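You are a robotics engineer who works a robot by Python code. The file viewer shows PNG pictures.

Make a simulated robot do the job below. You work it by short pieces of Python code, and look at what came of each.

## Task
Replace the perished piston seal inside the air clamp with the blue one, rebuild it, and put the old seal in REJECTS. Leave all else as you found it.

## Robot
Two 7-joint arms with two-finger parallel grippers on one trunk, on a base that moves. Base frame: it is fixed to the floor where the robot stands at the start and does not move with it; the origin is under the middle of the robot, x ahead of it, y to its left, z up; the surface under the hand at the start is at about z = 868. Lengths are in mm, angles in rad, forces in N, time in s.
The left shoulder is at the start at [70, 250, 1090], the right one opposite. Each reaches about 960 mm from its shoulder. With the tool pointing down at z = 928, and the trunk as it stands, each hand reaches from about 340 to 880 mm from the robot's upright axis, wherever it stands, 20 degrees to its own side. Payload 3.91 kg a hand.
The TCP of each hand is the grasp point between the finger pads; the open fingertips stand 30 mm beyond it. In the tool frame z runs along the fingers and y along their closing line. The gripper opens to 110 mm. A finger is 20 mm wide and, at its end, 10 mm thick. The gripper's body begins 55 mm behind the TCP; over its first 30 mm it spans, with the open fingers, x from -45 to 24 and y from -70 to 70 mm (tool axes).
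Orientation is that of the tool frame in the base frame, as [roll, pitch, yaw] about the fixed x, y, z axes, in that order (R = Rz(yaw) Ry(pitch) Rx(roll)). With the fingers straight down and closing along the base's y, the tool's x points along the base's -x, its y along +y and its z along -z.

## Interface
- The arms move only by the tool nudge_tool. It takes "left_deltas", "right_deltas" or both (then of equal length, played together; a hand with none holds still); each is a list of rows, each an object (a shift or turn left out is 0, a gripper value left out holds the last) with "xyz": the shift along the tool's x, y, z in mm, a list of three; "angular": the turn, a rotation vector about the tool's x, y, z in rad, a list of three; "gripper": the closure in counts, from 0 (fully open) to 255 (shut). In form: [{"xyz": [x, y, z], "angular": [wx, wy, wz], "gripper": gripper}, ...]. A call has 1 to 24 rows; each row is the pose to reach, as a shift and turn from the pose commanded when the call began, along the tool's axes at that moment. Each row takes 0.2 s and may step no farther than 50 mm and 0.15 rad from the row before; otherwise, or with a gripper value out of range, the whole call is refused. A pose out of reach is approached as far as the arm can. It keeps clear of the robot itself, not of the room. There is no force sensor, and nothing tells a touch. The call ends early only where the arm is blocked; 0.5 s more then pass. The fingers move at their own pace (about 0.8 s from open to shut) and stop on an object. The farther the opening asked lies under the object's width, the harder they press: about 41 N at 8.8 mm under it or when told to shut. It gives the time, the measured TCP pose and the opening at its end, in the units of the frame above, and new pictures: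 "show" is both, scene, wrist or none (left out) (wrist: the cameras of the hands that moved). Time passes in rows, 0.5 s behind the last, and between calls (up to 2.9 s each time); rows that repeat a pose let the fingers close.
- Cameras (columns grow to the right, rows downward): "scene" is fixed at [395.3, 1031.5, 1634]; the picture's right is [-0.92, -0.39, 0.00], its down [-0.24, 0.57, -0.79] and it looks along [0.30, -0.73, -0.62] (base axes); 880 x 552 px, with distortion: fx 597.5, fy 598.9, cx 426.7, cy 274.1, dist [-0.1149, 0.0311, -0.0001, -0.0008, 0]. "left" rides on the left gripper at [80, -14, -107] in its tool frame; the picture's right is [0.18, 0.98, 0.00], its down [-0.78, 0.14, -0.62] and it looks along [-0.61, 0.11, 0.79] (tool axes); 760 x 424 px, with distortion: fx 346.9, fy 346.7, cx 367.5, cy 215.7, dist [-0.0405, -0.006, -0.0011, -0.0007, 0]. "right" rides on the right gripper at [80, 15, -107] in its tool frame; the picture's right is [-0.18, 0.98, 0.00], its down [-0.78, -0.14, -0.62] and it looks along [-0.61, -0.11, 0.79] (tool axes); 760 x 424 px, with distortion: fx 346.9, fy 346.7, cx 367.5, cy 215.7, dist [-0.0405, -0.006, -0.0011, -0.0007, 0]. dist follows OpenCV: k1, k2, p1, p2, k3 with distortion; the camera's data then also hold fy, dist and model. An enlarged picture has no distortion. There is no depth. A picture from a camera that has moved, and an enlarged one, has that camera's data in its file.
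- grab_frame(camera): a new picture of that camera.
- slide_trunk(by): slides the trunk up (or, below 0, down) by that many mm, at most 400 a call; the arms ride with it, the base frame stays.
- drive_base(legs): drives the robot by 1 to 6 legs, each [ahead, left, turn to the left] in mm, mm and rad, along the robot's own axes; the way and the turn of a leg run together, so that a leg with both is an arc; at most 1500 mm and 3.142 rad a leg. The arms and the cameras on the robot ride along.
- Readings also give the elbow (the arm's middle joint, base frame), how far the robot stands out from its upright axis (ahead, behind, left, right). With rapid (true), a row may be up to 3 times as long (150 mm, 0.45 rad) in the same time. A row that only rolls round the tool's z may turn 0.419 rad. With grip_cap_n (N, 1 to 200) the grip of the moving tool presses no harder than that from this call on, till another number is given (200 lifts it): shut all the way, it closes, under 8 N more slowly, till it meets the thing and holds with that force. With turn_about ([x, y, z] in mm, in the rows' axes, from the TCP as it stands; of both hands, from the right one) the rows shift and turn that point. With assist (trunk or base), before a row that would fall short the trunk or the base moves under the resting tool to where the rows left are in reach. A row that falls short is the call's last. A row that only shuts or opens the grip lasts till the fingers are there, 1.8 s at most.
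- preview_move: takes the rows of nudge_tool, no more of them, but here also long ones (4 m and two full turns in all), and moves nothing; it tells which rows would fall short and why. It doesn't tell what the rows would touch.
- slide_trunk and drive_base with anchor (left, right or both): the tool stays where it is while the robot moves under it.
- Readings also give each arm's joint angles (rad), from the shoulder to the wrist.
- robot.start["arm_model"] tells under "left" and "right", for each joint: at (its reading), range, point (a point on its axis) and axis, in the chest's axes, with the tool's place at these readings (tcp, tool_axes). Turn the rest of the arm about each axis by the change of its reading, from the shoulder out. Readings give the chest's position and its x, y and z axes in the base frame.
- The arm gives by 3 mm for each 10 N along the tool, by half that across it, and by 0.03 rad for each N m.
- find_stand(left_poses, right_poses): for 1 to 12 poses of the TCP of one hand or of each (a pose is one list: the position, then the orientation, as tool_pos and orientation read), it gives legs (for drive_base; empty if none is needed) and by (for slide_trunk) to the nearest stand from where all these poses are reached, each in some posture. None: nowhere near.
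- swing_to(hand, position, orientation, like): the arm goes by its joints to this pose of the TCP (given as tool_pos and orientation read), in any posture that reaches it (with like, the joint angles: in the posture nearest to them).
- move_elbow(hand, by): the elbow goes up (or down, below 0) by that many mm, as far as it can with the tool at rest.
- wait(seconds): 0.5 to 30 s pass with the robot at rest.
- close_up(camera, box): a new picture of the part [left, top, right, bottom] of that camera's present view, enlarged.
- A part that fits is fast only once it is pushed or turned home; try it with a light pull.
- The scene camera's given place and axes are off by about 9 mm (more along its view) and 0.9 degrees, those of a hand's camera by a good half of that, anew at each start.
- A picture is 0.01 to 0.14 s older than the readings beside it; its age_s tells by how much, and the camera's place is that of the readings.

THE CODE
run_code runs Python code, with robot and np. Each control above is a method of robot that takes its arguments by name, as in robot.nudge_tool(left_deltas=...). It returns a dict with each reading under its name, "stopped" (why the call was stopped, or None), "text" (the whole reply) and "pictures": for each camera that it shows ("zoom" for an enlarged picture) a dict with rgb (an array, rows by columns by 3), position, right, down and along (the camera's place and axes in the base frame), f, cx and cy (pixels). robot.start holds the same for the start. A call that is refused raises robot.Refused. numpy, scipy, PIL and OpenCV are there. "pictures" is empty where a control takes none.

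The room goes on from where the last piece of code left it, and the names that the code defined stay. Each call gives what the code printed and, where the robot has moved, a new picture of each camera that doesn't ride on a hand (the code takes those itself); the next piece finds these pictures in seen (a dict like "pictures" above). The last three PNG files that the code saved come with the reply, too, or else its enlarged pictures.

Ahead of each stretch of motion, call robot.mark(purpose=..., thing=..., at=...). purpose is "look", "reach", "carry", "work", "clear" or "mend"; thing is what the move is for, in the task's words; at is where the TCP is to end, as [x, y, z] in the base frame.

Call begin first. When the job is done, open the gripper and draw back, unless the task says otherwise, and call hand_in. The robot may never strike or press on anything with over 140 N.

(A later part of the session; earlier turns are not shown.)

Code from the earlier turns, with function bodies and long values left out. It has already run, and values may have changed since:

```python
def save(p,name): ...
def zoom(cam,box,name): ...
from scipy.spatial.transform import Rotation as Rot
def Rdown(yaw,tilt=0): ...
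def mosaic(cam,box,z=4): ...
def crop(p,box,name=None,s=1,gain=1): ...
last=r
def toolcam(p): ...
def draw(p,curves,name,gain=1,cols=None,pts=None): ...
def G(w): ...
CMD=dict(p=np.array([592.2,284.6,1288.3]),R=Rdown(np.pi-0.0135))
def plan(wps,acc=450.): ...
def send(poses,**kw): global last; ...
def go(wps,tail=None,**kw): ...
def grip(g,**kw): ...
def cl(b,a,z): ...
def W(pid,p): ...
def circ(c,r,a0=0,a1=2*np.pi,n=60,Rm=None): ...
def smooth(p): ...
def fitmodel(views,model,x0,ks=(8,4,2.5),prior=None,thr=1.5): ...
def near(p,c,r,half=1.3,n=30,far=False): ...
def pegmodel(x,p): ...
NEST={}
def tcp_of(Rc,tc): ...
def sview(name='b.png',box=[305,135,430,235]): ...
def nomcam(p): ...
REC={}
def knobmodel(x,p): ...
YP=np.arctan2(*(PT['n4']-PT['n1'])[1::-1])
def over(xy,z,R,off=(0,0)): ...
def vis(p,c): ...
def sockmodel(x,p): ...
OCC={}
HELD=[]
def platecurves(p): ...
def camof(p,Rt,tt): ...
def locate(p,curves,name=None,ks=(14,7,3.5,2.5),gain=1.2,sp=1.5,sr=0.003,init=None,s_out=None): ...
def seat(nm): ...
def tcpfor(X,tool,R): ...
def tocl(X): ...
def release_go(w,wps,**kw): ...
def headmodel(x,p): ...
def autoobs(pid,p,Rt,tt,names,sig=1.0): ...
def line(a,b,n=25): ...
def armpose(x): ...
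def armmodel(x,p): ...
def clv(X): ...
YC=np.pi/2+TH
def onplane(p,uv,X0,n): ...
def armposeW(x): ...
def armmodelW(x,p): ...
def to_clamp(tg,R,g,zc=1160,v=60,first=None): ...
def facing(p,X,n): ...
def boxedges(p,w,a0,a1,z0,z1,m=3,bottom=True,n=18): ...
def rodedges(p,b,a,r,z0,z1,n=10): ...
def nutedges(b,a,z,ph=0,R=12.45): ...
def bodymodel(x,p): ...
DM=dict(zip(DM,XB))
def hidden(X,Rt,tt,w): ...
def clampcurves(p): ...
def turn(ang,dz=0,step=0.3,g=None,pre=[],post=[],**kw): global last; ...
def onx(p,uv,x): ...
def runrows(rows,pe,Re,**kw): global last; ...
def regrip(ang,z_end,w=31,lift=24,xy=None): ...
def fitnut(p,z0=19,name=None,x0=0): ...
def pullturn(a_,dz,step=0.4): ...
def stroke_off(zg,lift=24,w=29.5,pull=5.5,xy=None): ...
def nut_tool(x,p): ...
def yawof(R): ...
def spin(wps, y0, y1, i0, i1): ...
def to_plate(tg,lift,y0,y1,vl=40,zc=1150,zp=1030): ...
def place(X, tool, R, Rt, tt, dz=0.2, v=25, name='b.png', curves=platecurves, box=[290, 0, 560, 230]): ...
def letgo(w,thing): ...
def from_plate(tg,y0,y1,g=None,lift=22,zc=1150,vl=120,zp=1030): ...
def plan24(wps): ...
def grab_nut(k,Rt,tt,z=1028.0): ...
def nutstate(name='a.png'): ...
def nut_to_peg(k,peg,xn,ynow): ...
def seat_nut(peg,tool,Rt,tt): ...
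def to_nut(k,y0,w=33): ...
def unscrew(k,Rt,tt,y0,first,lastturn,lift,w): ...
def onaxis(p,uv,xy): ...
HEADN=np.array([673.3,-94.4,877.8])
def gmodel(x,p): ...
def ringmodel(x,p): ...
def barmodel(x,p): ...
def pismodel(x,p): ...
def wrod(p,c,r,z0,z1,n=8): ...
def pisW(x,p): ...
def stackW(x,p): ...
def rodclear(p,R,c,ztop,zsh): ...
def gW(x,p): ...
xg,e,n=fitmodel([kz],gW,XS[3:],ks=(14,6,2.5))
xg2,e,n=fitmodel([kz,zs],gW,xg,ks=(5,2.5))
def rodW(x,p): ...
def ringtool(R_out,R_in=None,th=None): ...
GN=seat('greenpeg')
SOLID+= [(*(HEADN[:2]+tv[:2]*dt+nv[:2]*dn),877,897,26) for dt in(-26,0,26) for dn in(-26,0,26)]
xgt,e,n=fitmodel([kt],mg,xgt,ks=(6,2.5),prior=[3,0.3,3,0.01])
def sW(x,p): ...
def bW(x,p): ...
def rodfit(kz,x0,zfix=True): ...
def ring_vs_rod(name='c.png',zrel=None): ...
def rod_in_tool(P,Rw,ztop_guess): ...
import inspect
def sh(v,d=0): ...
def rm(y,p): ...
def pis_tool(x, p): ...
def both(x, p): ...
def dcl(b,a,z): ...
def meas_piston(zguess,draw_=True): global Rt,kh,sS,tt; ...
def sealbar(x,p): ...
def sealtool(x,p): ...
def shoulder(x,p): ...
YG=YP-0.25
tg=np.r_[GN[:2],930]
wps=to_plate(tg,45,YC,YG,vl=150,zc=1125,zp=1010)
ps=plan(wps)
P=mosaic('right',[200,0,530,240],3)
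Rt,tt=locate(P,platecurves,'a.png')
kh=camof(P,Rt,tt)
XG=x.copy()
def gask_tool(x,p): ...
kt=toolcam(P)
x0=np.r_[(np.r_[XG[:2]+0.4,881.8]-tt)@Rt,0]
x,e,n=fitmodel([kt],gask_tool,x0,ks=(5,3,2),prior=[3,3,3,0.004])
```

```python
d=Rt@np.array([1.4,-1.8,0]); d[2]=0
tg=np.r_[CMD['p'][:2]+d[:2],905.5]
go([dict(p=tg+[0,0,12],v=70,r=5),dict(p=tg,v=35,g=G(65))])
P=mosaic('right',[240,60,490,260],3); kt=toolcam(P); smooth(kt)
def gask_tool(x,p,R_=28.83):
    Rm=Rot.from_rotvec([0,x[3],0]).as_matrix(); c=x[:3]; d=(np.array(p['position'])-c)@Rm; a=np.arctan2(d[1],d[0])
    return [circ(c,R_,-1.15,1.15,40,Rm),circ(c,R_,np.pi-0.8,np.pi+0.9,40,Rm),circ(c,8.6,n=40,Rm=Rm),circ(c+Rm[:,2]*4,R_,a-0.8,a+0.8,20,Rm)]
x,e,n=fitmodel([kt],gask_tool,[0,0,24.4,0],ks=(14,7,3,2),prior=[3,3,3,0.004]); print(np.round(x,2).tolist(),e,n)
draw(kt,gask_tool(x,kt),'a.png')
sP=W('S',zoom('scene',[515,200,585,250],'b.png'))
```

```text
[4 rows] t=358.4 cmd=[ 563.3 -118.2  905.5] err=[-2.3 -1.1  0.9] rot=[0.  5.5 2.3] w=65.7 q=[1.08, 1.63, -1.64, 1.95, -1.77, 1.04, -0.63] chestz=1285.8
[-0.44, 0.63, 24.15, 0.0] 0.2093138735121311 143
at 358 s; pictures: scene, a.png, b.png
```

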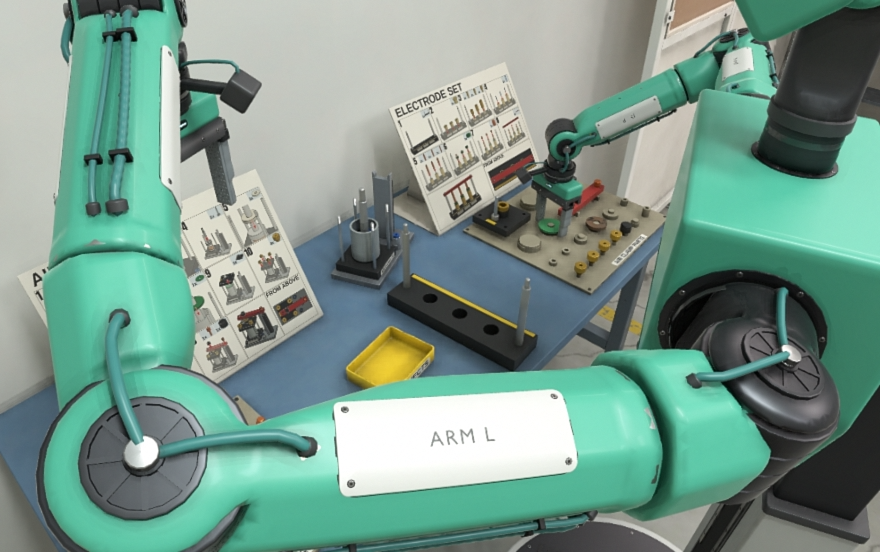

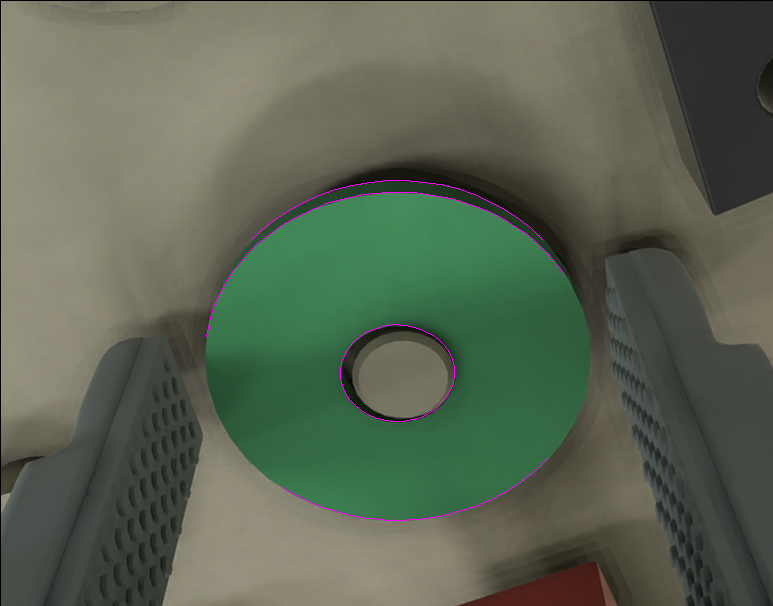

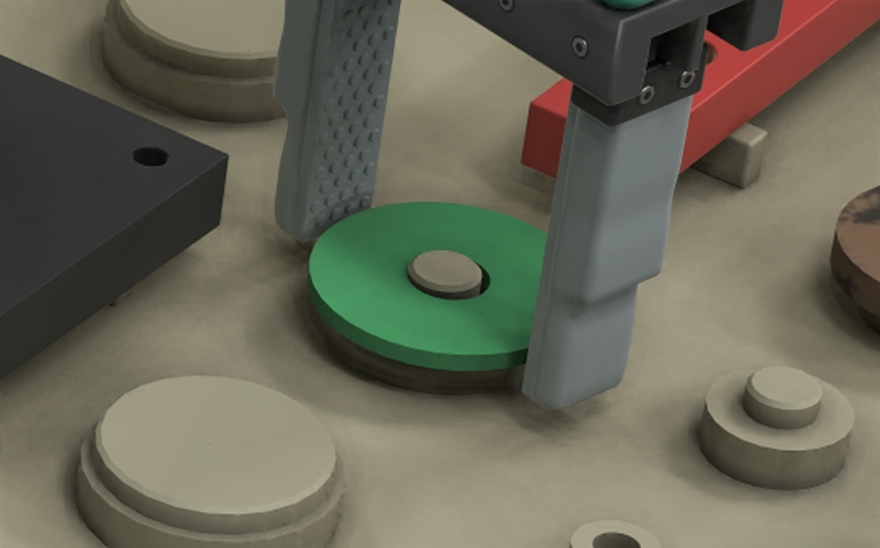

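```python
pg=CMD['p']+CMD['R']@np.array([0,0.4,0])
send([(pg,CMD['R'],255)])
assert 54<last['right_width']<60
tg=cl(0.9,0,1092)
robot.mark(purpose='carry',thing='green gasket',at=cl(0,0,1002).tolist())
wps=from_plate(tg,YG,YC,lift=10,zc=1150,vl=40,zp=1040)
ps=plan(wps); print([np.round(p).tolist() for p,R,g in ps])
go(wps)
OCC.pop('greenpeg',None); SOLID[:]=[s for s in SOLID if abs(s[0]-564.05)>0.1]
P=mosaic('right',[240,0,490,260],3); kt=toolcam(P); smooth(kt)
xg,e,n=fitmodel([kt],gask_tool,[-0.4,0,24.15,0],ks=(8,4,2),prior=[3,3,0.5,0.03]); print(np.round(xg,3).tolist(),e,n)
HELD[:]=[('cyl',xg[0],xg[1],24,28.3,29)]
Rt,tt=locate(P,clampcurves,'a.png')
print('gasket',tocl(tt+Rt@xg[:3]))
sS=W('S',zoom('scene',[325,160,405,240],'b.png')); sS['cam']='scene'; smooth(sS)
```

```text
[1 rows] t=359.4 cmd=[ 563.7 -118.4  905.5] err=[-2.3 -1.3  1.1] rot=[0.  5.5 2.3] w=55.2 q=[1.08, 1.63, -1.64, 1.95, -1.77, 1.04, -0.63] chestz=1285.8
[[564.0, -118.0, 911.0], [564.0, -118.0, 921.0], [564.0, -118.0, 946.0], [564.0, -118.0, 986.0], [575.0, -109.0, 1029.0], [603.0, -85.0, 1053.0], [637.0, -56.0, 1065.0], [670.0, -27.0, 1076.0], [704.0, 1.0, 1088.0], [738.0, 30.0, 1099.0], [771.0, 59.0, 1111.0], [805.0, 87.0, 1122.0], [838.0, 116.0, 1134.0], [872.0, 144.0, 1145.0], [892.0, 162.0, 1130.0], [892.0, 162.0, 1111.0], [892.0, 162.0, 1100.0], [892.0, 162.0, 1092.0]]
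[18 rows] t=364.0 cmd=[ 892.1  161.8 1092. ] err=[-3.3 -0.5  0.1] rot=[-0.2  3.6 -1.4] w=55.2 q=[1.5, 0.69, -1.45, 1.38, -1.64, 1.63, -0.95] chestz=1281.9
[-0.107, -0.043, 24.118, 0.003] 0.02410501224652193 142
locate: n 164 of 192 med 0.26 vs reading [0.7 0.6 0.3] [-0.2 -0.6 -0.3] | vs cmd [-1.41, -0.6, 0.57] [ 0.6 -0.3 -2.6]
gasket [  -0.6   -0.6 1068.4]
at 364 s; pictures: scene, a.png, b.png
```

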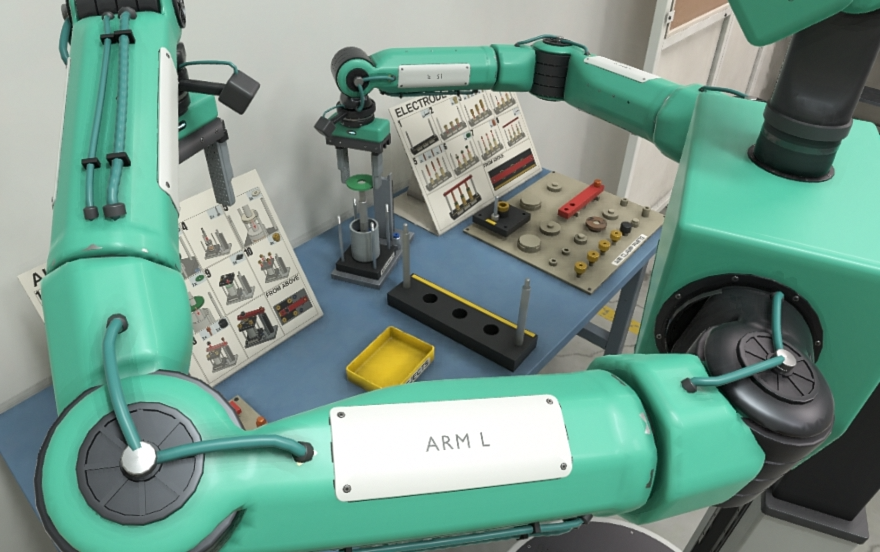

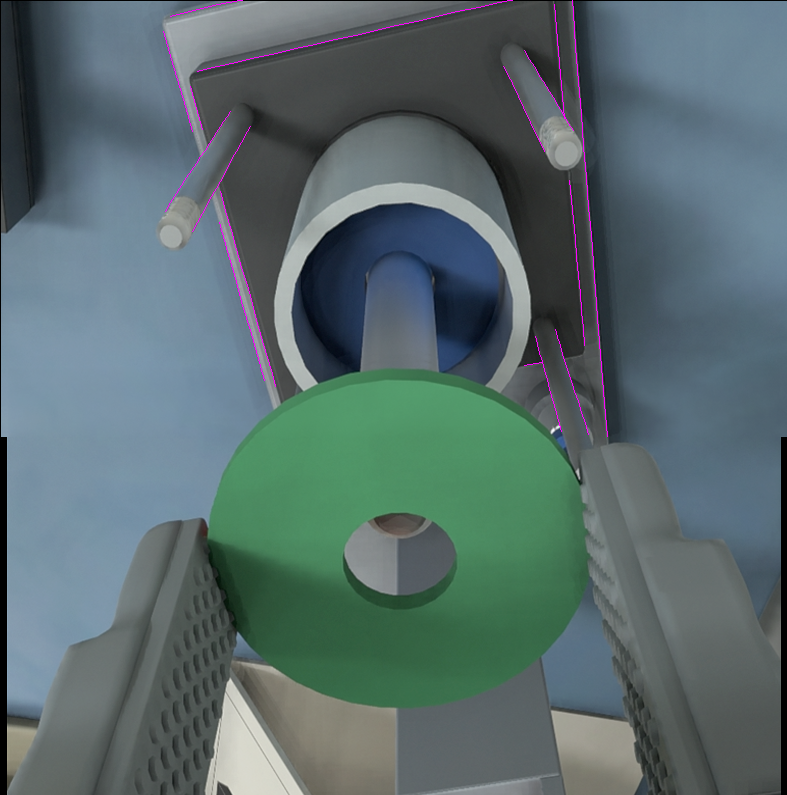

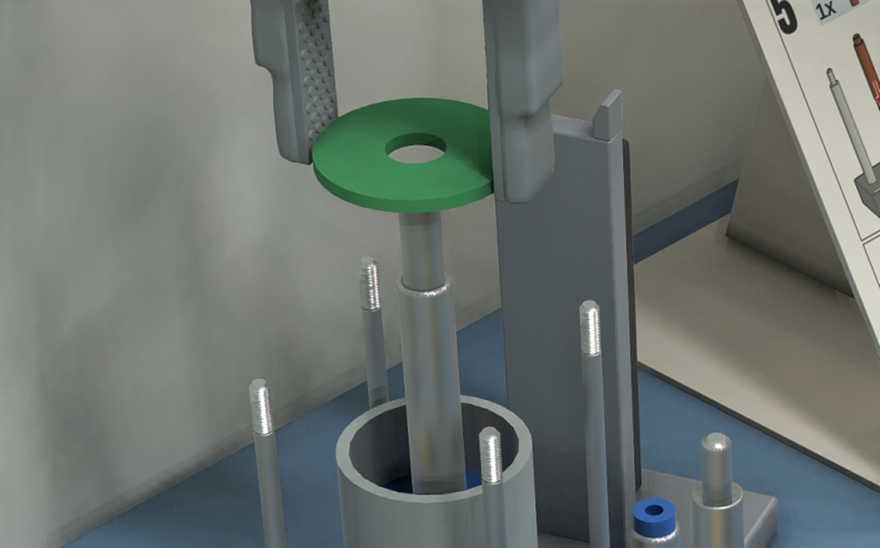

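```python
kh=camof(P,Rt,tt); kh['cam']='right'; smooth(kh)
def rodm(x,p):
    if p['cam']=='scene': return rodedges(p,x[0],x[1],8,975,1022,20)
    return rodedges(p,x[0],x[1],8,950,1000,20)
xr_,e,n=fitmodel([kh,sS],rodm,[0,0],ks=(6,3),prior=[1,1]); print('rod',np.round(xr_,2).tolist(),e,n)
gc=tocl(tt+Rt@xg[:3]); 
tg=CMD['p']+dcl(xr_[0]*0.7-gc[0],xr_[1]*0.7-gc[1],1035.0-gc[2])
go([dict(p=np.r_[tg[:2],CMD['p'][2]-7],v=50),dict(p=tg,v=70)])
def rod_gask():
    global P,Rt,tt,xg,kt,sS
    P=mosaic('right',[240,0,490,260],3); kt=toolcam(P); smooth(kt)
    Rt,tt=locate(P,clampcurves,None)
    def gm(x,p):
        Rm=Rot.from_rotvec([0,x[3],0]).as_matrix(); c=x[:3]
        return [circ(c,28.83,-1.15,1.15,40,Rm),circ(c,28.83,np.pi-0.9,np.pi-0.5,10,Rm),circ(c,28.83,np.pi+0.5,np.pi+0.9,10,Rm),circ(c,8.6,-1.2,1.5,30,Rm),circ(c+Rm[:,2]*4,28.83,-0.7,0.9,20,Rm)]
    xg,e,n=fitmodel([kt],gm,xg,ks=(8,4,2),prior=[3,3,0.5,0.05]); print('gasket in hand',np.round(xg,3).tolist(),round(e,2),n,'in clamp',np.round(tocl(tt+Rt@xg[:3]),2).tolist())
    draw(kt,gm(xg,kt),'a.png')
    sS=W('S',zoom('scene',[325,165,405,245],'b.png')); sS['cam']='scene'; smooth(sS)
rod_gask()
kh=camof(P,Rt,tt); kh['cam']='right'; smooth(kh)
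def tipm(x,p):
    if p['cam']=='scene': return rodedges(p,x[0],x[1],6,1040,1050,10)
    return [circ(cl(x[0],x[1],x[2]),4.8,n=30)]+rodedges(p,x[0],x[1],6,1038,1051,10)
print(fitmodel([kh,sS],tipm,[0,0,1053.4],ks=(6,3),prior=[2,2,0.3]))
```

```text
rod [-0.67, -0.08] 0.1474852444161204 80
[4 rows] t=365.1 cmd=[ 892.2  162.3 1058.6] err=[-2.1 -0.4  0.1] rot=[-2.2  4.5  0.5] w=55.2 q=[1.46, 0.69, -1.47, 1.38, -1.66, 1.58, -0.95] chestz=1281.9
locate: n 151 of 171 med 0.26 vs reading [1.  0.2 0.3] [ 0.5 -1.7 -1.1] | vs cmd [-1.02, 0.02, 0.52] [-0.4  0.7 -2.1]
gasket in hand [-0.076, -0.044, 24.075, 0.004] 0.2 112 in clamp [-0.07, 0.56, 1035.0]
(array([  -0.6,   -0.3, 1053.7]), 0.33635555016819985, 71)
at 365 s; pictures: scene, a.png, b.png
```

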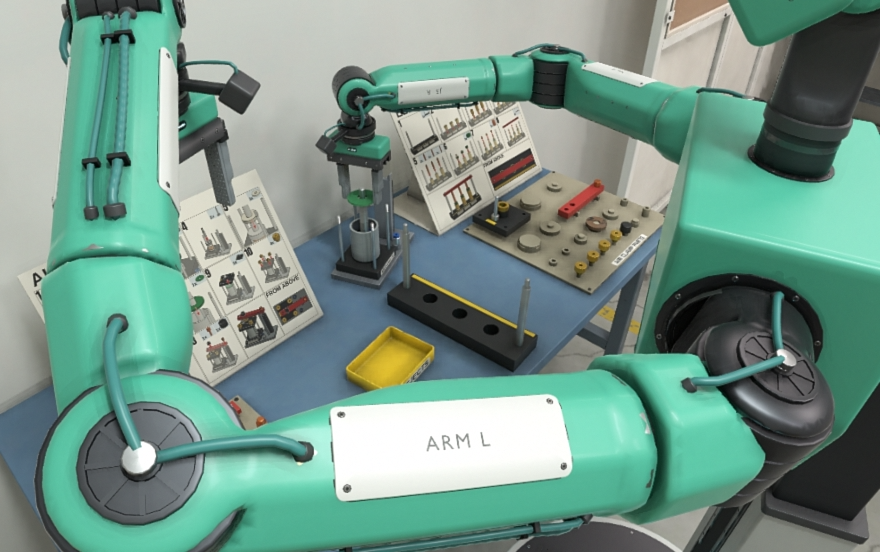

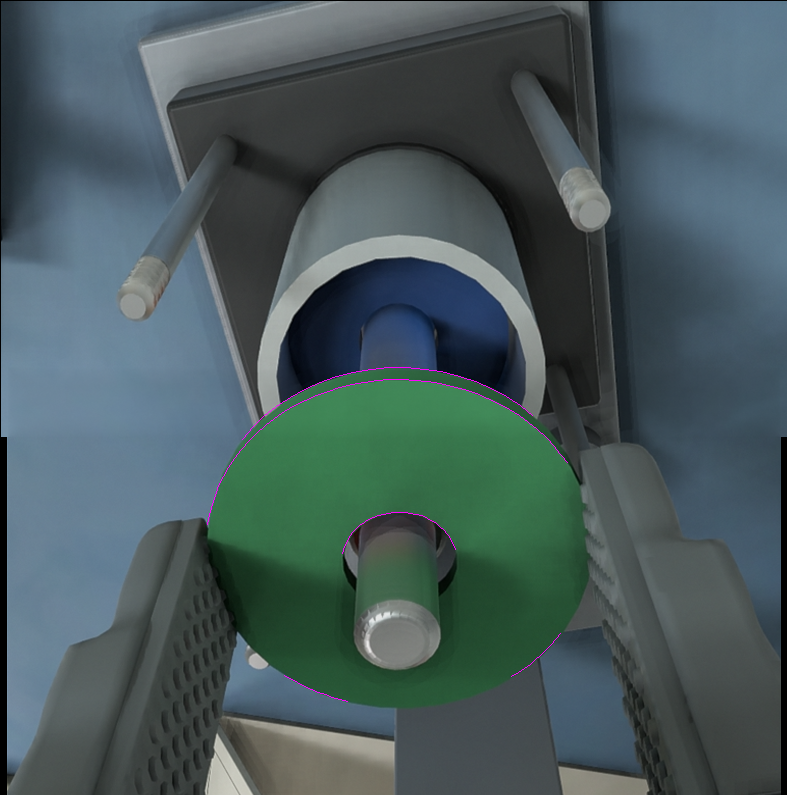

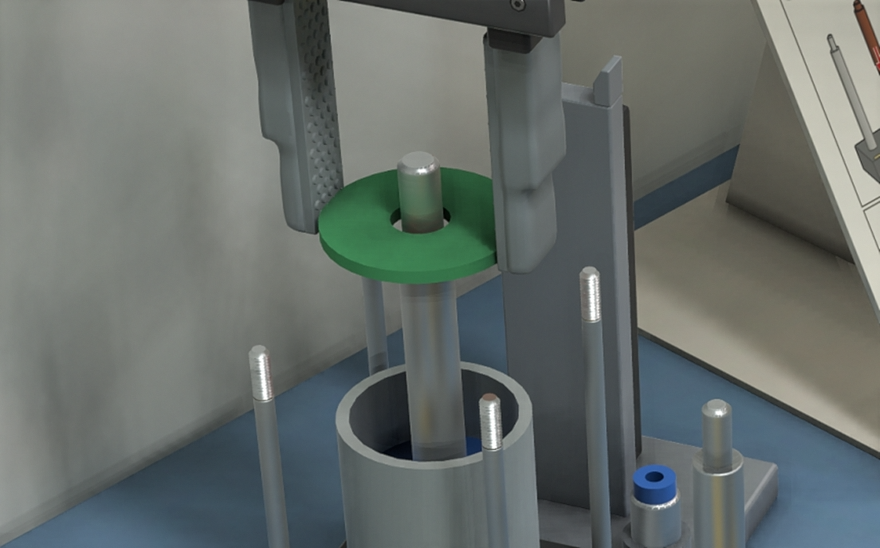

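```python
p0=CMD['p'].copy()
go([dict(p=p0+dcl(-0.5,-0.35,-2.5),v=20),dict(p=p0+dcl(-0.5,-0.35,-12),v=25)])
rod_gask()
```

```text
[3 rows] t=366.0 cmd=[ 891.7  162.  1046.6] err=[-2.  -0.6  0.6] rot=[-1.1  2.5  0.6] w=55.2 q=[1.44, 0.69, -1.47, 1.37, -1.67, 1.57, -0.95] chestz=1281.9
locate: n 148 of 168 med 0.26 vs reading [1.4 0.3 0.6] [ 0.5 -1.  -1.2] | vs cmd [-0.77, -0.16, 1.17] [ 0.8 -0.3 -2.6]
gasket in hand [-0.031, -0.047, 24.007, 0.005] 0.21 113 in clamp [-0.31, 0.08, 1023.72]
at 366 s; pictures: scene, a.png, b.png
```

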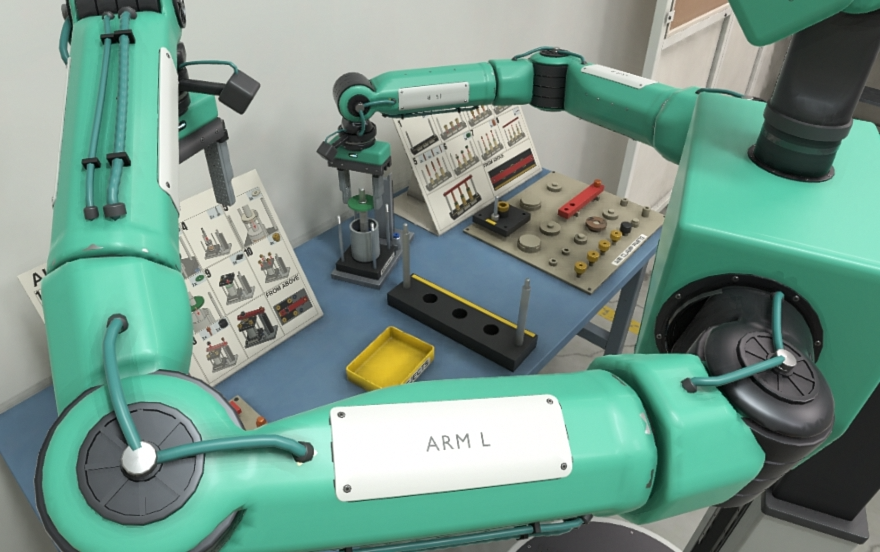

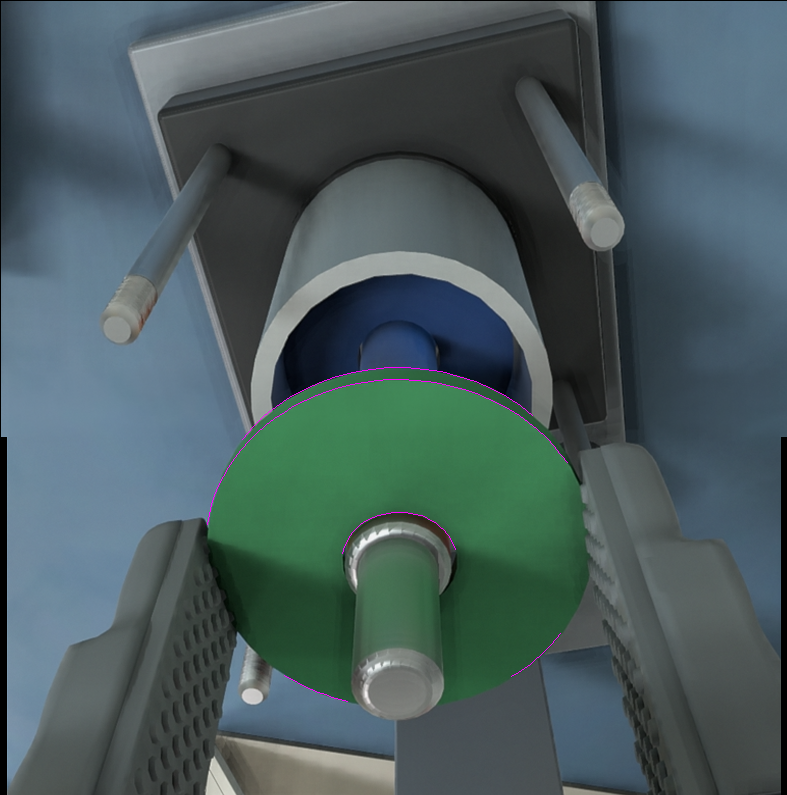

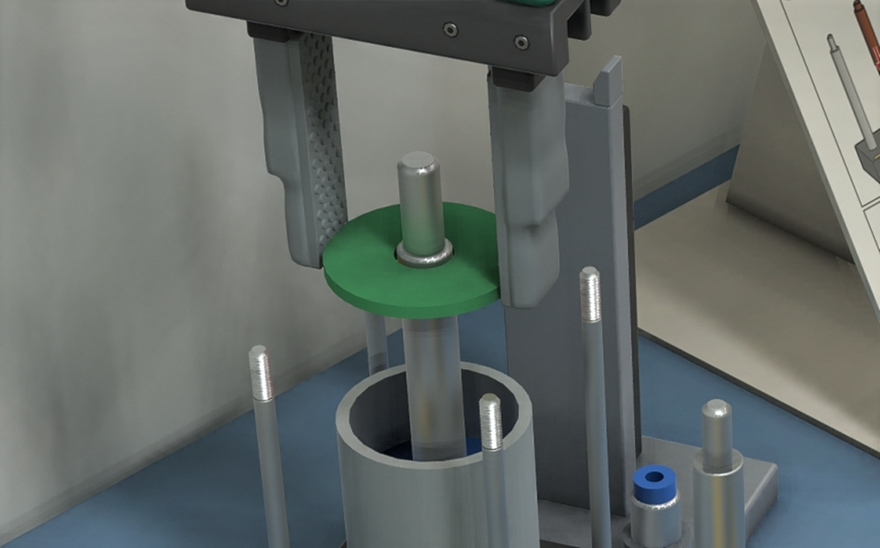

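```python
p0=CMD['p'].copy()
go([dict(p=p0+dcl(0,0,-34),v=70),dict(p=p0+dcl(0,0,-46.6),v=35)])
rod_gask(); print(tocl(tt))
```

```text
[5 rows] t=367.5 cmd=[ 891.7  162.  1000. ] err=[-2.9  0.7 -0.4] rot=[-1.1  2.5  0.6] w=55.2 q=[1.38, 0.68, -1.49, 1.35, -1.71, 1.5, -0.96] chestz=1282.0
locate: n 155 of 170 med 0.3 vs reading [1.  0.1 0.8] [ 1.2 -1.2 -2.6] | vs cmd [-1.31, 0.46, 0.7] [ 1.4 -0.3 -2.3]
gasket in hand [-0.038, -0.036, 23.987, 0.004] 0.16 111 in clamp [-0.82, 0.74, 976.66]
[  -0.8    0.7 1000.7]
at 367 s; pictures: scene, a.png, b.png
```

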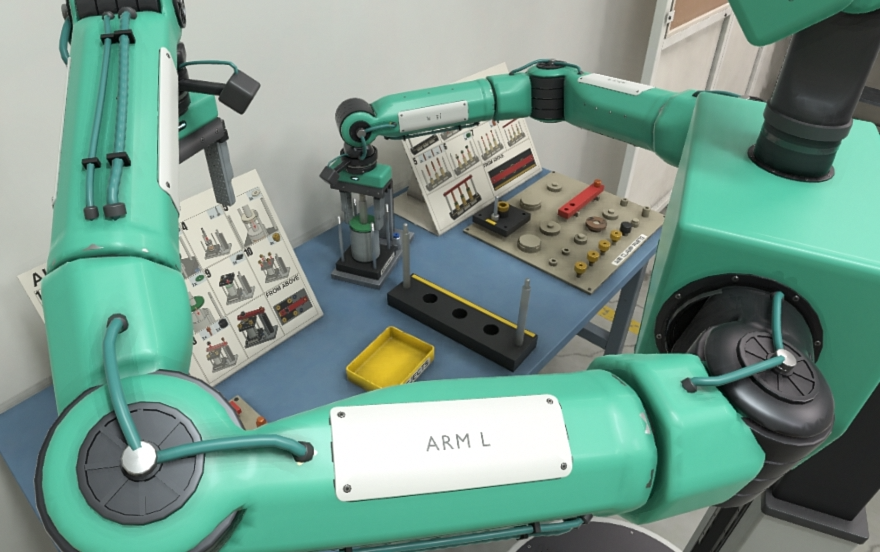

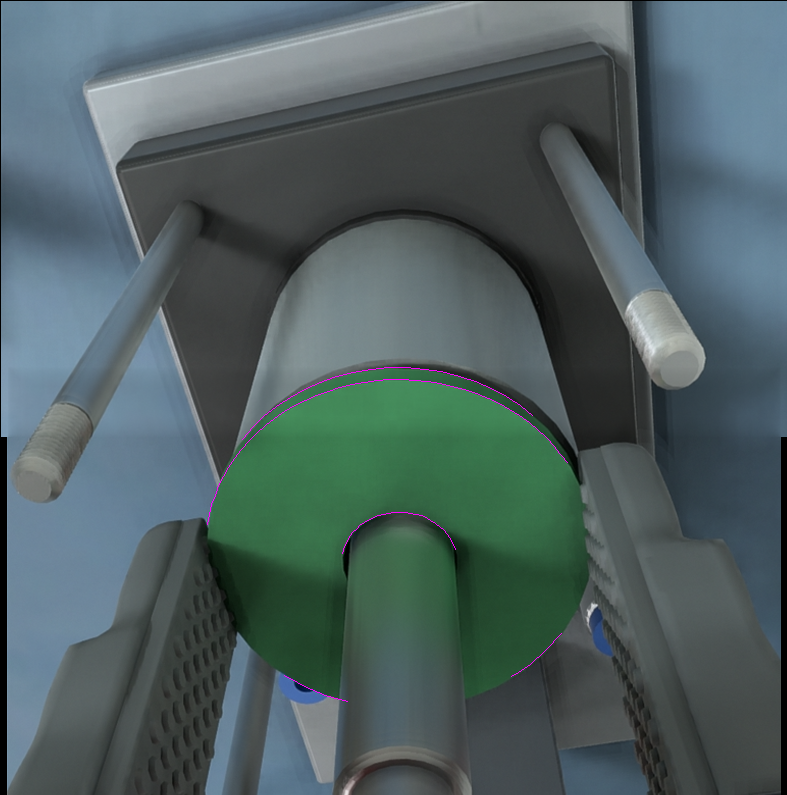

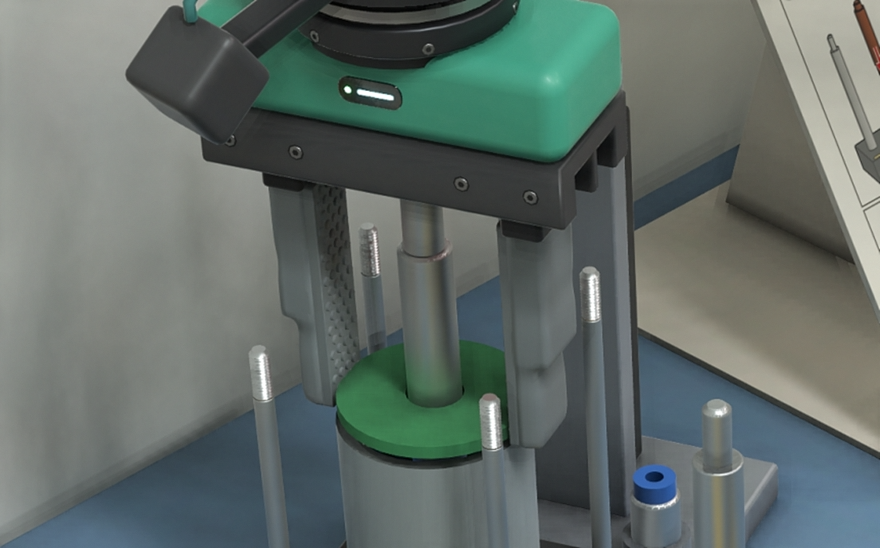

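```python
pg=CMD['p']+dcl(0.5,-0.2,-1.0)
robot.mark(purpose='clear',thing='green gasket',at=cl(0,0,1110).tolist())
send([(pg,CMD['R'],None),(pg,CMD['R'],G(66))]); HELD[:]=[]
P=mosaic('right',[240,0,490,260],3); Rt,tt=locate(P,clampcurves,None)
kh=camof(P,Rt,tt); kh['cam']='right'; smooth(kh)
sS=W('S',zoom('scene',[325,175,405,255],'b.png')); sS['cam']='scene'; smooth(sS)
def gW(x,p):
    c=cl(*x[:3]); return [near(p,c,28.83,2.0 if p['cam']=='right' else 1.0,n=50),near(p,c-[0,0,4],28.83,0.8)]
x,e,n=fitmodel([kh,sS],gW,[0,0,971.7],ks=(6,3)); print(np.round(x,2).tolist(),e,n)
draw(kh,gW(x,kh),'a.png')
print(sh(REC['head']), HEADN)
```

```text
[2 rows] t=368.1 cmd=[892.2 161.8 999. ] err=[-2.4 -0.6 -0.2] rot=[-1.2  4.5  0.6] w=66.2 q=[1.38, 0.68, -1.49, 1.35, -1.71, 1.5, -0.96] chestz=1282.0
locate: n 170 of 185 med 0.3 vs reading [0.4 0.6 0.6] [ 1.2 -1.5 -1.5] | vs cmd [-1.56, 0.3, 0.9] [ 0.8  0.4 -2. ]
[-0.69, -0.12, 971.6] 0.2473833560675 151
{'p': [891.18, 161.75, 1006.16], 'R': 'R[-3.1416, 0.0, 1.6204]', 'pic': '<pic>', 'w': 95.9, 'loc': ['R[-3.1342, -0.0025, 1.6235]', [891.53, 162.37, 1006.41]], 'nest': {'p': [674.45, -93.1, 910.66], 'loc': ['R[-3.1392, -0.0031, 1.234]', [674.08, -94.08, 913.91]], 'pic': '<pic>'}} [673.3 -94.4 877.8]
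at 368 s; pictures: scene, b.png, a.png
```

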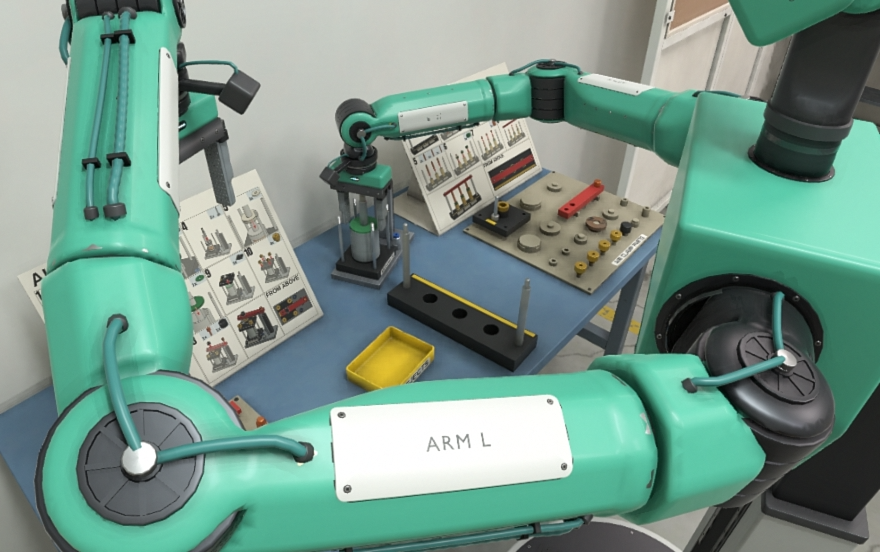

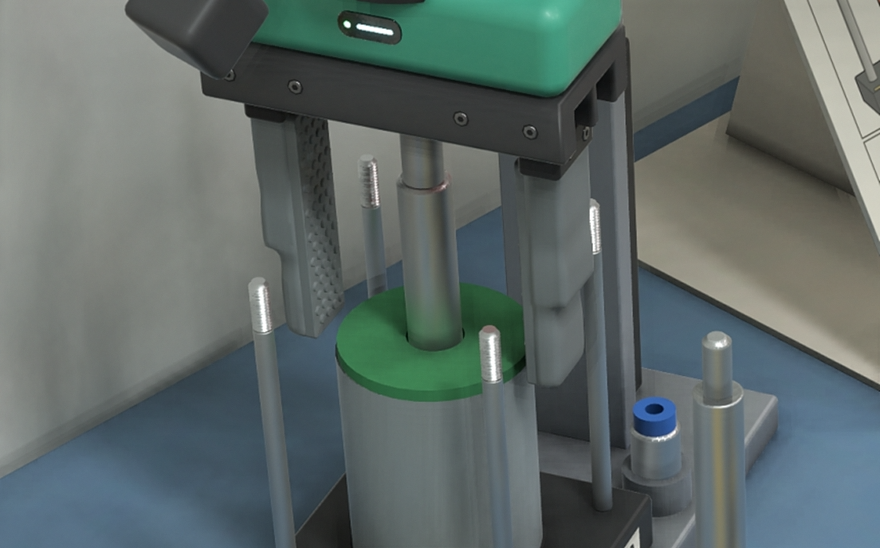

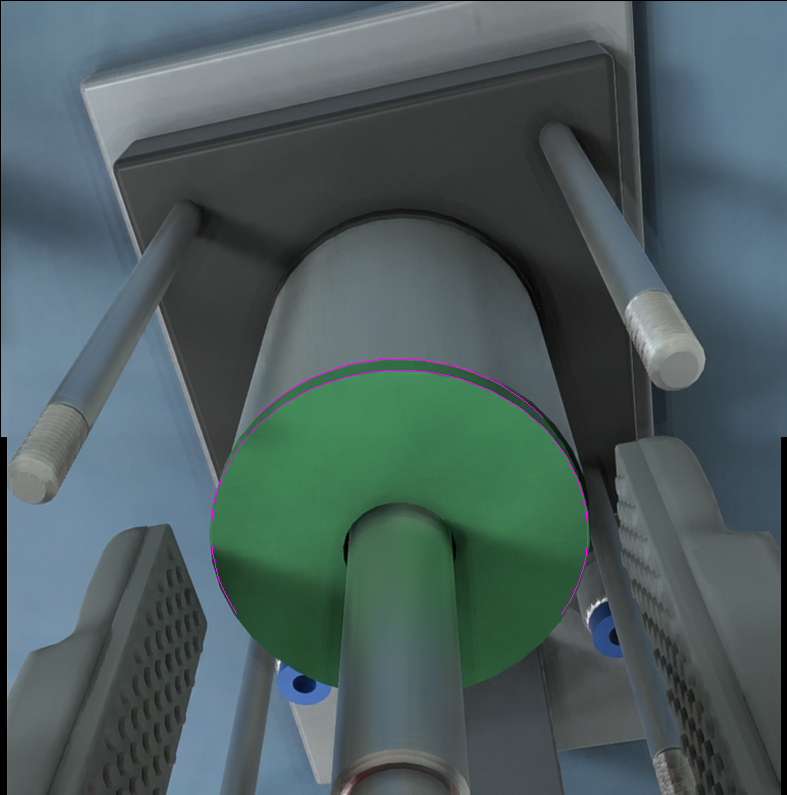

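```python
tg=np.array([674.3,-93.4,938])
robot.mark(purpose='reach',thing='cylinder head',at=[674.3,-93.4,913.5])
wps=to_plate(tg,60,YC,YP,vl=150,zc=1130,zp=1030); wps[2]['g']=G(106)
ps=plan(wps); print([np.round(p).tolist() for p,R,g in ps])
go(wps)
P=mosaic('right',[130,0,600,300],3)
try: Rt,tt=locate(P,platecurves,'a.png')
except Exception as e: print(e); save(P,'a.png')
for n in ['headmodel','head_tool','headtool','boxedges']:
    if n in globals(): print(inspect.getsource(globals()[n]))
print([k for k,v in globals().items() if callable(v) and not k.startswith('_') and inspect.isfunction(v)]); print(DM)
```

```text
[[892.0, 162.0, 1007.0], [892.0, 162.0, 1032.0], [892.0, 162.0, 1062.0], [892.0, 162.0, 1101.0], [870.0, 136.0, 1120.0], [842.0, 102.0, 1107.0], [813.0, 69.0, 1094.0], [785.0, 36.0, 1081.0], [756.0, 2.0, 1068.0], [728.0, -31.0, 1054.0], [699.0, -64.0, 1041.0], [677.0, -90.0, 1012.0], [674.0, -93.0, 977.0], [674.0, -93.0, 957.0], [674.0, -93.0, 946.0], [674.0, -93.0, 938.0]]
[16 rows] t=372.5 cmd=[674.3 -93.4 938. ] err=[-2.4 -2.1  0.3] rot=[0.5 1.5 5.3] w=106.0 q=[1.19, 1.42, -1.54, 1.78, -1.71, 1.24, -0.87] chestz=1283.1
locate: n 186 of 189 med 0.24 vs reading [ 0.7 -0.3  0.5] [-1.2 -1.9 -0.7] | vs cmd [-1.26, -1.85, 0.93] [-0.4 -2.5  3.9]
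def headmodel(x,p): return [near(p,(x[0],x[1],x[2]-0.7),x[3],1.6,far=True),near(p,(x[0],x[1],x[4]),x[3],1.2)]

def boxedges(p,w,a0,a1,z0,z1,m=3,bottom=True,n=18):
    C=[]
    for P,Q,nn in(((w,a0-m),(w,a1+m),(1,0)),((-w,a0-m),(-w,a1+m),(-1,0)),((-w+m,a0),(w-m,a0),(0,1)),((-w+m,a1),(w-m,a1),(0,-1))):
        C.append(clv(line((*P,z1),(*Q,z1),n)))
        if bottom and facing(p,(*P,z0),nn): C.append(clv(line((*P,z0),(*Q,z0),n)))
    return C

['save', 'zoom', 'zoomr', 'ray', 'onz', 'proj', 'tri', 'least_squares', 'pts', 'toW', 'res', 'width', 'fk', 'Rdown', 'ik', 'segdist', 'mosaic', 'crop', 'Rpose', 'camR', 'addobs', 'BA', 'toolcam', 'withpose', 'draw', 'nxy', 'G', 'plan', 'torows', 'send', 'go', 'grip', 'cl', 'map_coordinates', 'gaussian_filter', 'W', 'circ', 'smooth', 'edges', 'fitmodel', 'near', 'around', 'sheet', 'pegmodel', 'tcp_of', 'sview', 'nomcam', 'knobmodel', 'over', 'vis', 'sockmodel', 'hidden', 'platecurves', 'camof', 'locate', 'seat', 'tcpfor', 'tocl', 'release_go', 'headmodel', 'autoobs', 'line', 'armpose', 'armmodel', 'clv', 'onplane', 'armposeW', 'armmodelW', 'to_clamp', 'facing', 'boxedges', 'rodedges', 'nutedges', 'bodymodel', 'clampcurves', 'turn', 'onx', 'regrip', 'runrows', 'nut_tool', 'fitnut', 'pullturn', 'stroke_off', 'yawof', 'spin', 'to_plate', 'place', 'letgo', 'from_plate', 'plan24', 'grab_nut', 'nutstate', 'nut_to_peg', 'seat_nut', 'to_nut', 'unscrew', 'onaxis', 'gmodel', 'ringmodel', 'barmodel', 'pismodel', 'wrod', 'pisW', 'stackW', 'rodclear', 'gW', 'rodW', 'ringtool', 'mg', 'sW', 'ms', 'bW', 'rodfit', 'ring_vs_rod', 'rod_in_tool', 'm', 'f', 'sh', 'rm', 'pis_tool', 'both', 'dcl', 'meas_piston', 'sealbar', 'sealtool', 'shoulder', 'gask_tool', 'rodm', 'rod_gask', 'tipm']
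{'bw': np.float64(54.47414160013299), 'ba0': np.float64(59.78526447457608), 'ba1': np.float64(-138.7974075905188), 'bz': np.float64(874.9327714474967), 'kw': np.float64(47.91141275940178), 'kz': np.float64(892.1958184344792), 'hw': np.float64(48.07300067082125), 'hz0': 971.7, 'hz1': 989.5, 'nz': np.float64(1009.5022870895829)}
at 373 s; pictures: scene, a.png
```

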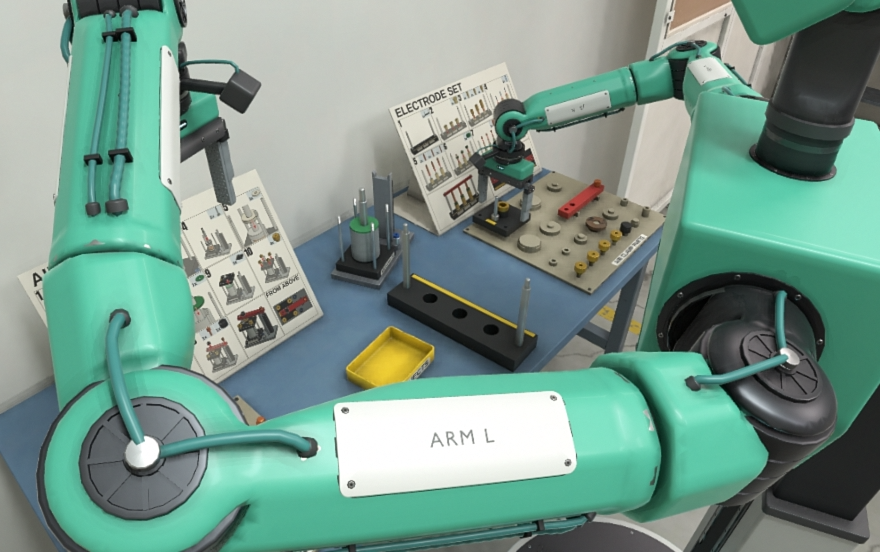

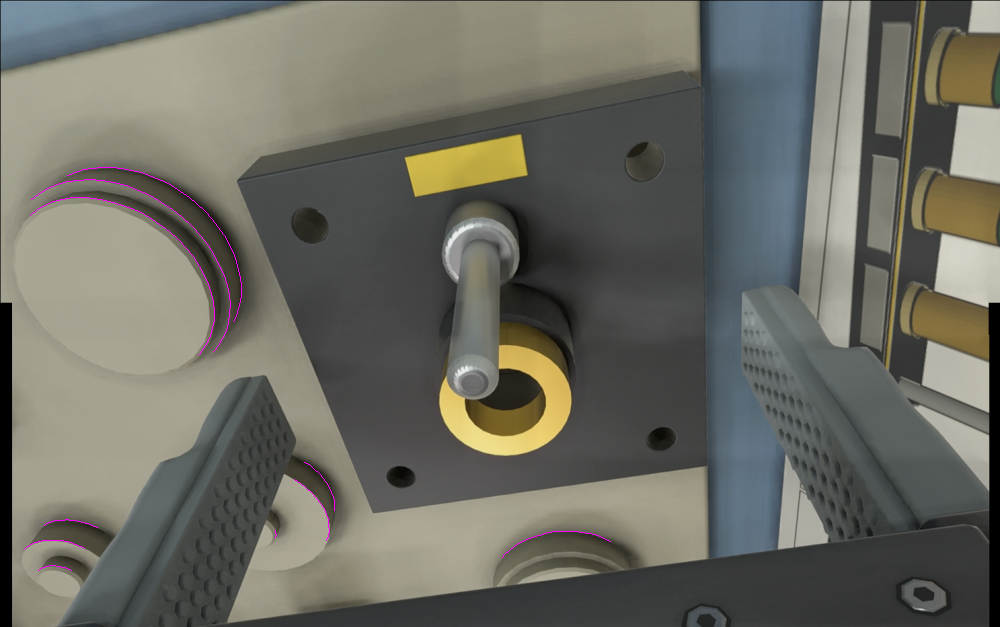

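```python
def head_T(x): return Rot.from_rotvec([x[4],x[5],x[3]]).as_matrix(), np.array(x[:3])
def head_tool(x,p,grip=False):
    Rm,c=head_T(x); T=lambda X:np.array(X)@Rm.T+c; h=48.05
    C=[T(line((h,-45,0),(h,45,0),30)),T(line((-h,-45,0),(-h,-22,0),10)),T(line((-h,25,0),(-h,45,0),10))]
    for s in(-1,1): C.append(T(line((44,s*h,0),(14 if grip else -44,s*h,0),24)))
    for u in(-36,36):
        for v in(-36,36): C.append(T(circ((u,v,0),4.1,n=20)))
    return C
kt=toolcam(P); smooth(kt)
x0=np.r_[(np.array([673.9,-94.6,897.0])-tt)@Rt,0,0,0]
x,e,n=fitmodel([kt],head_tool,x0,ks=(12,6,3),prior=[5,5,5,0.05,0.02,0.02]); print(np.round(x,3).tolist(),e,n, tt+Rt@x[:3])
XH=x.copy(); Rm,c=head_T(XH)
def bush_tool(y,p):
    cc=c+Rm@np.array([y[0],y[1],y[2]]); return [circ(cc,y[3],1.2,2*np.pi-0.9,50,Rm),circ(cc,y[4],0.9,2*np.pi-1.4,40,Rm)]
y,e,n=fitmodel([kt],bush_tool,[0,0,-28,14,8.6],ks=(12,6,3),prior=[3,3,0.2,3,3]); print('bush',np.round(y,2).tolist(),e,n)
draw(kt,head_tool(x,kt)+bush_tool(y,kt),'a.png',gain=1.3)
sP=W('S',zoom('scene',[470,185,540,240],'b.png'))
```

```text
[1.051, 0.274, 41.877, 0.004, 0.0, -0.004] 0.47210909036255744 184 [673.7 -94.4 897.1]
bush [0.98, 0.51, -28.0, 13.86, 8.51] 0.02439204480866363 95
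at 373 s; pictures: a.png, b.png
```

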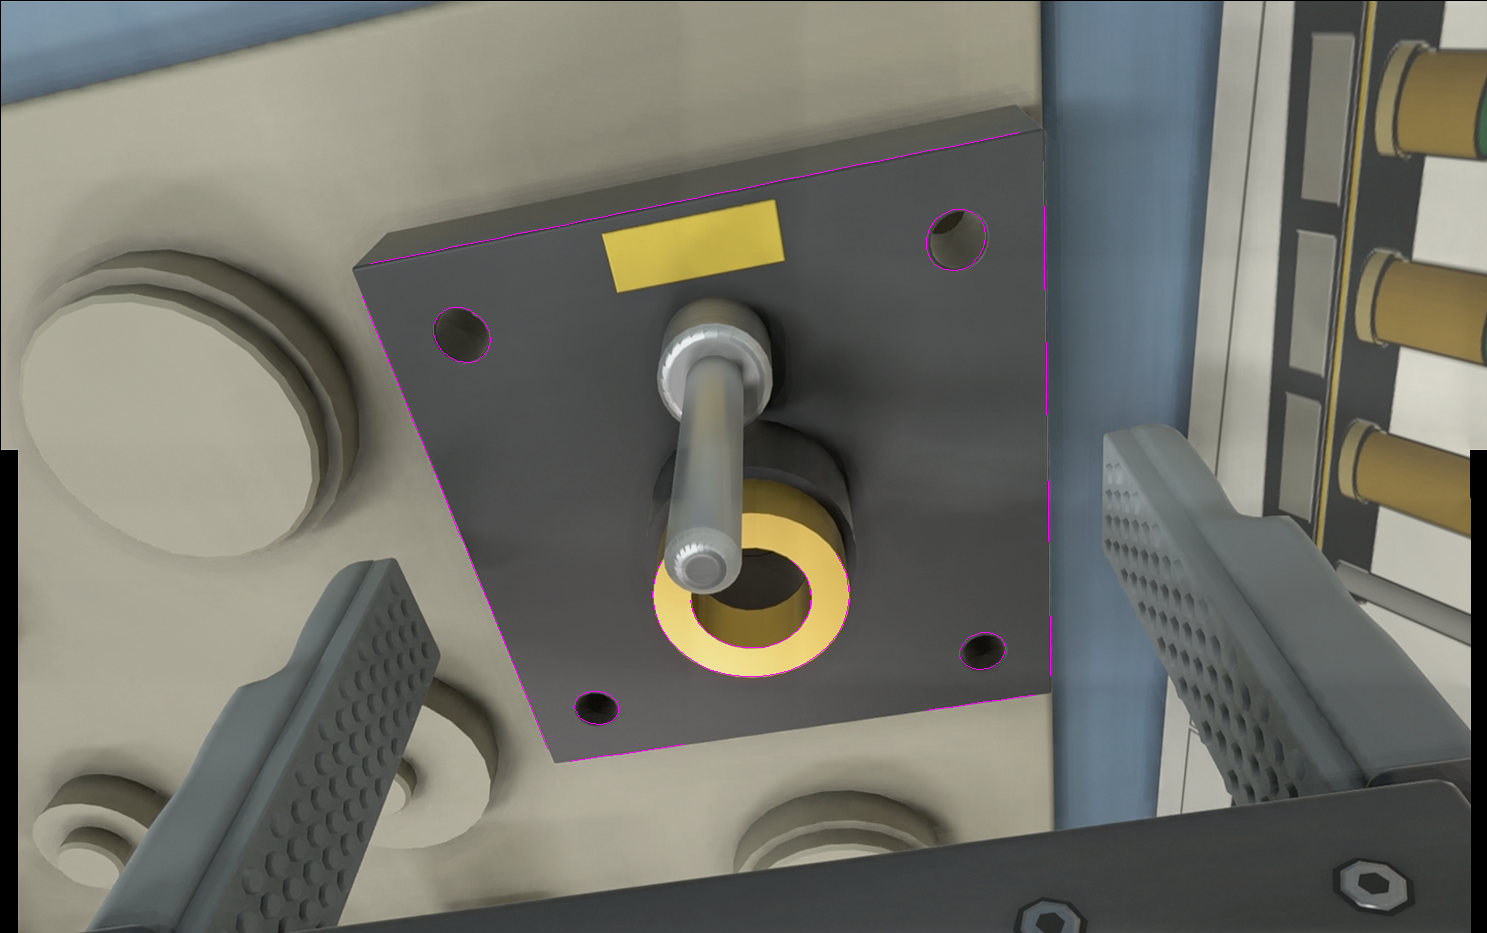

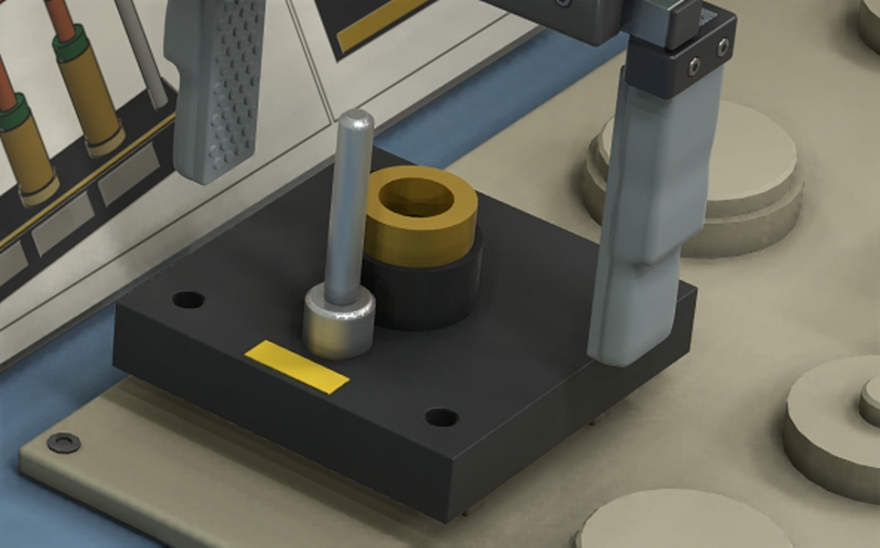

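```python
d=Rt@np.array([0.6,0.3,0]); d[2]=0
tg=np.r_[CMD['p'][:2]+d[:2],CMD['p'][2]-24.7]
go([dict(p=tg+[0,0,12],v=70,r=5),dict(p=tg,v=40)],tail=255)
w=last['right_width']; assert 93<w<98
P=mosaic('right',[130,0,600,300],3); kt=toolcam(P); smooth(kt)
hg=lambda x,p:head_tool(x,p,True)
x,e,n=fitmodel([kt],hg,[0,0,17,0,0,0],ks=(12,6,3),prior=[5,5,5,0.05,0.02,0.02]); print(np.round(x,3).tolist(),e,n)
XH=x.copy(); draw(crop(kt,[0,0,9999,9999],s=0.7),hg(x,kt),'a.png',gain=1.3)
```

```text
[5 rows] t=374.6 cmd=[674.8 -92.9 913.3] err=[-1.6 -0.5 -0.5] rot=[1.2 3.4 8.3] w=95.8 q=[1.15, 1.39, -1.56, 1.75, -1.72, 1.19, -0.87] chestz=1283.1
[-0.685, -0.26, 16.371, 0.006, 0.0, -0.004] 0.36456242226855246 183
at 375 s; pictures: scene, a.png
```

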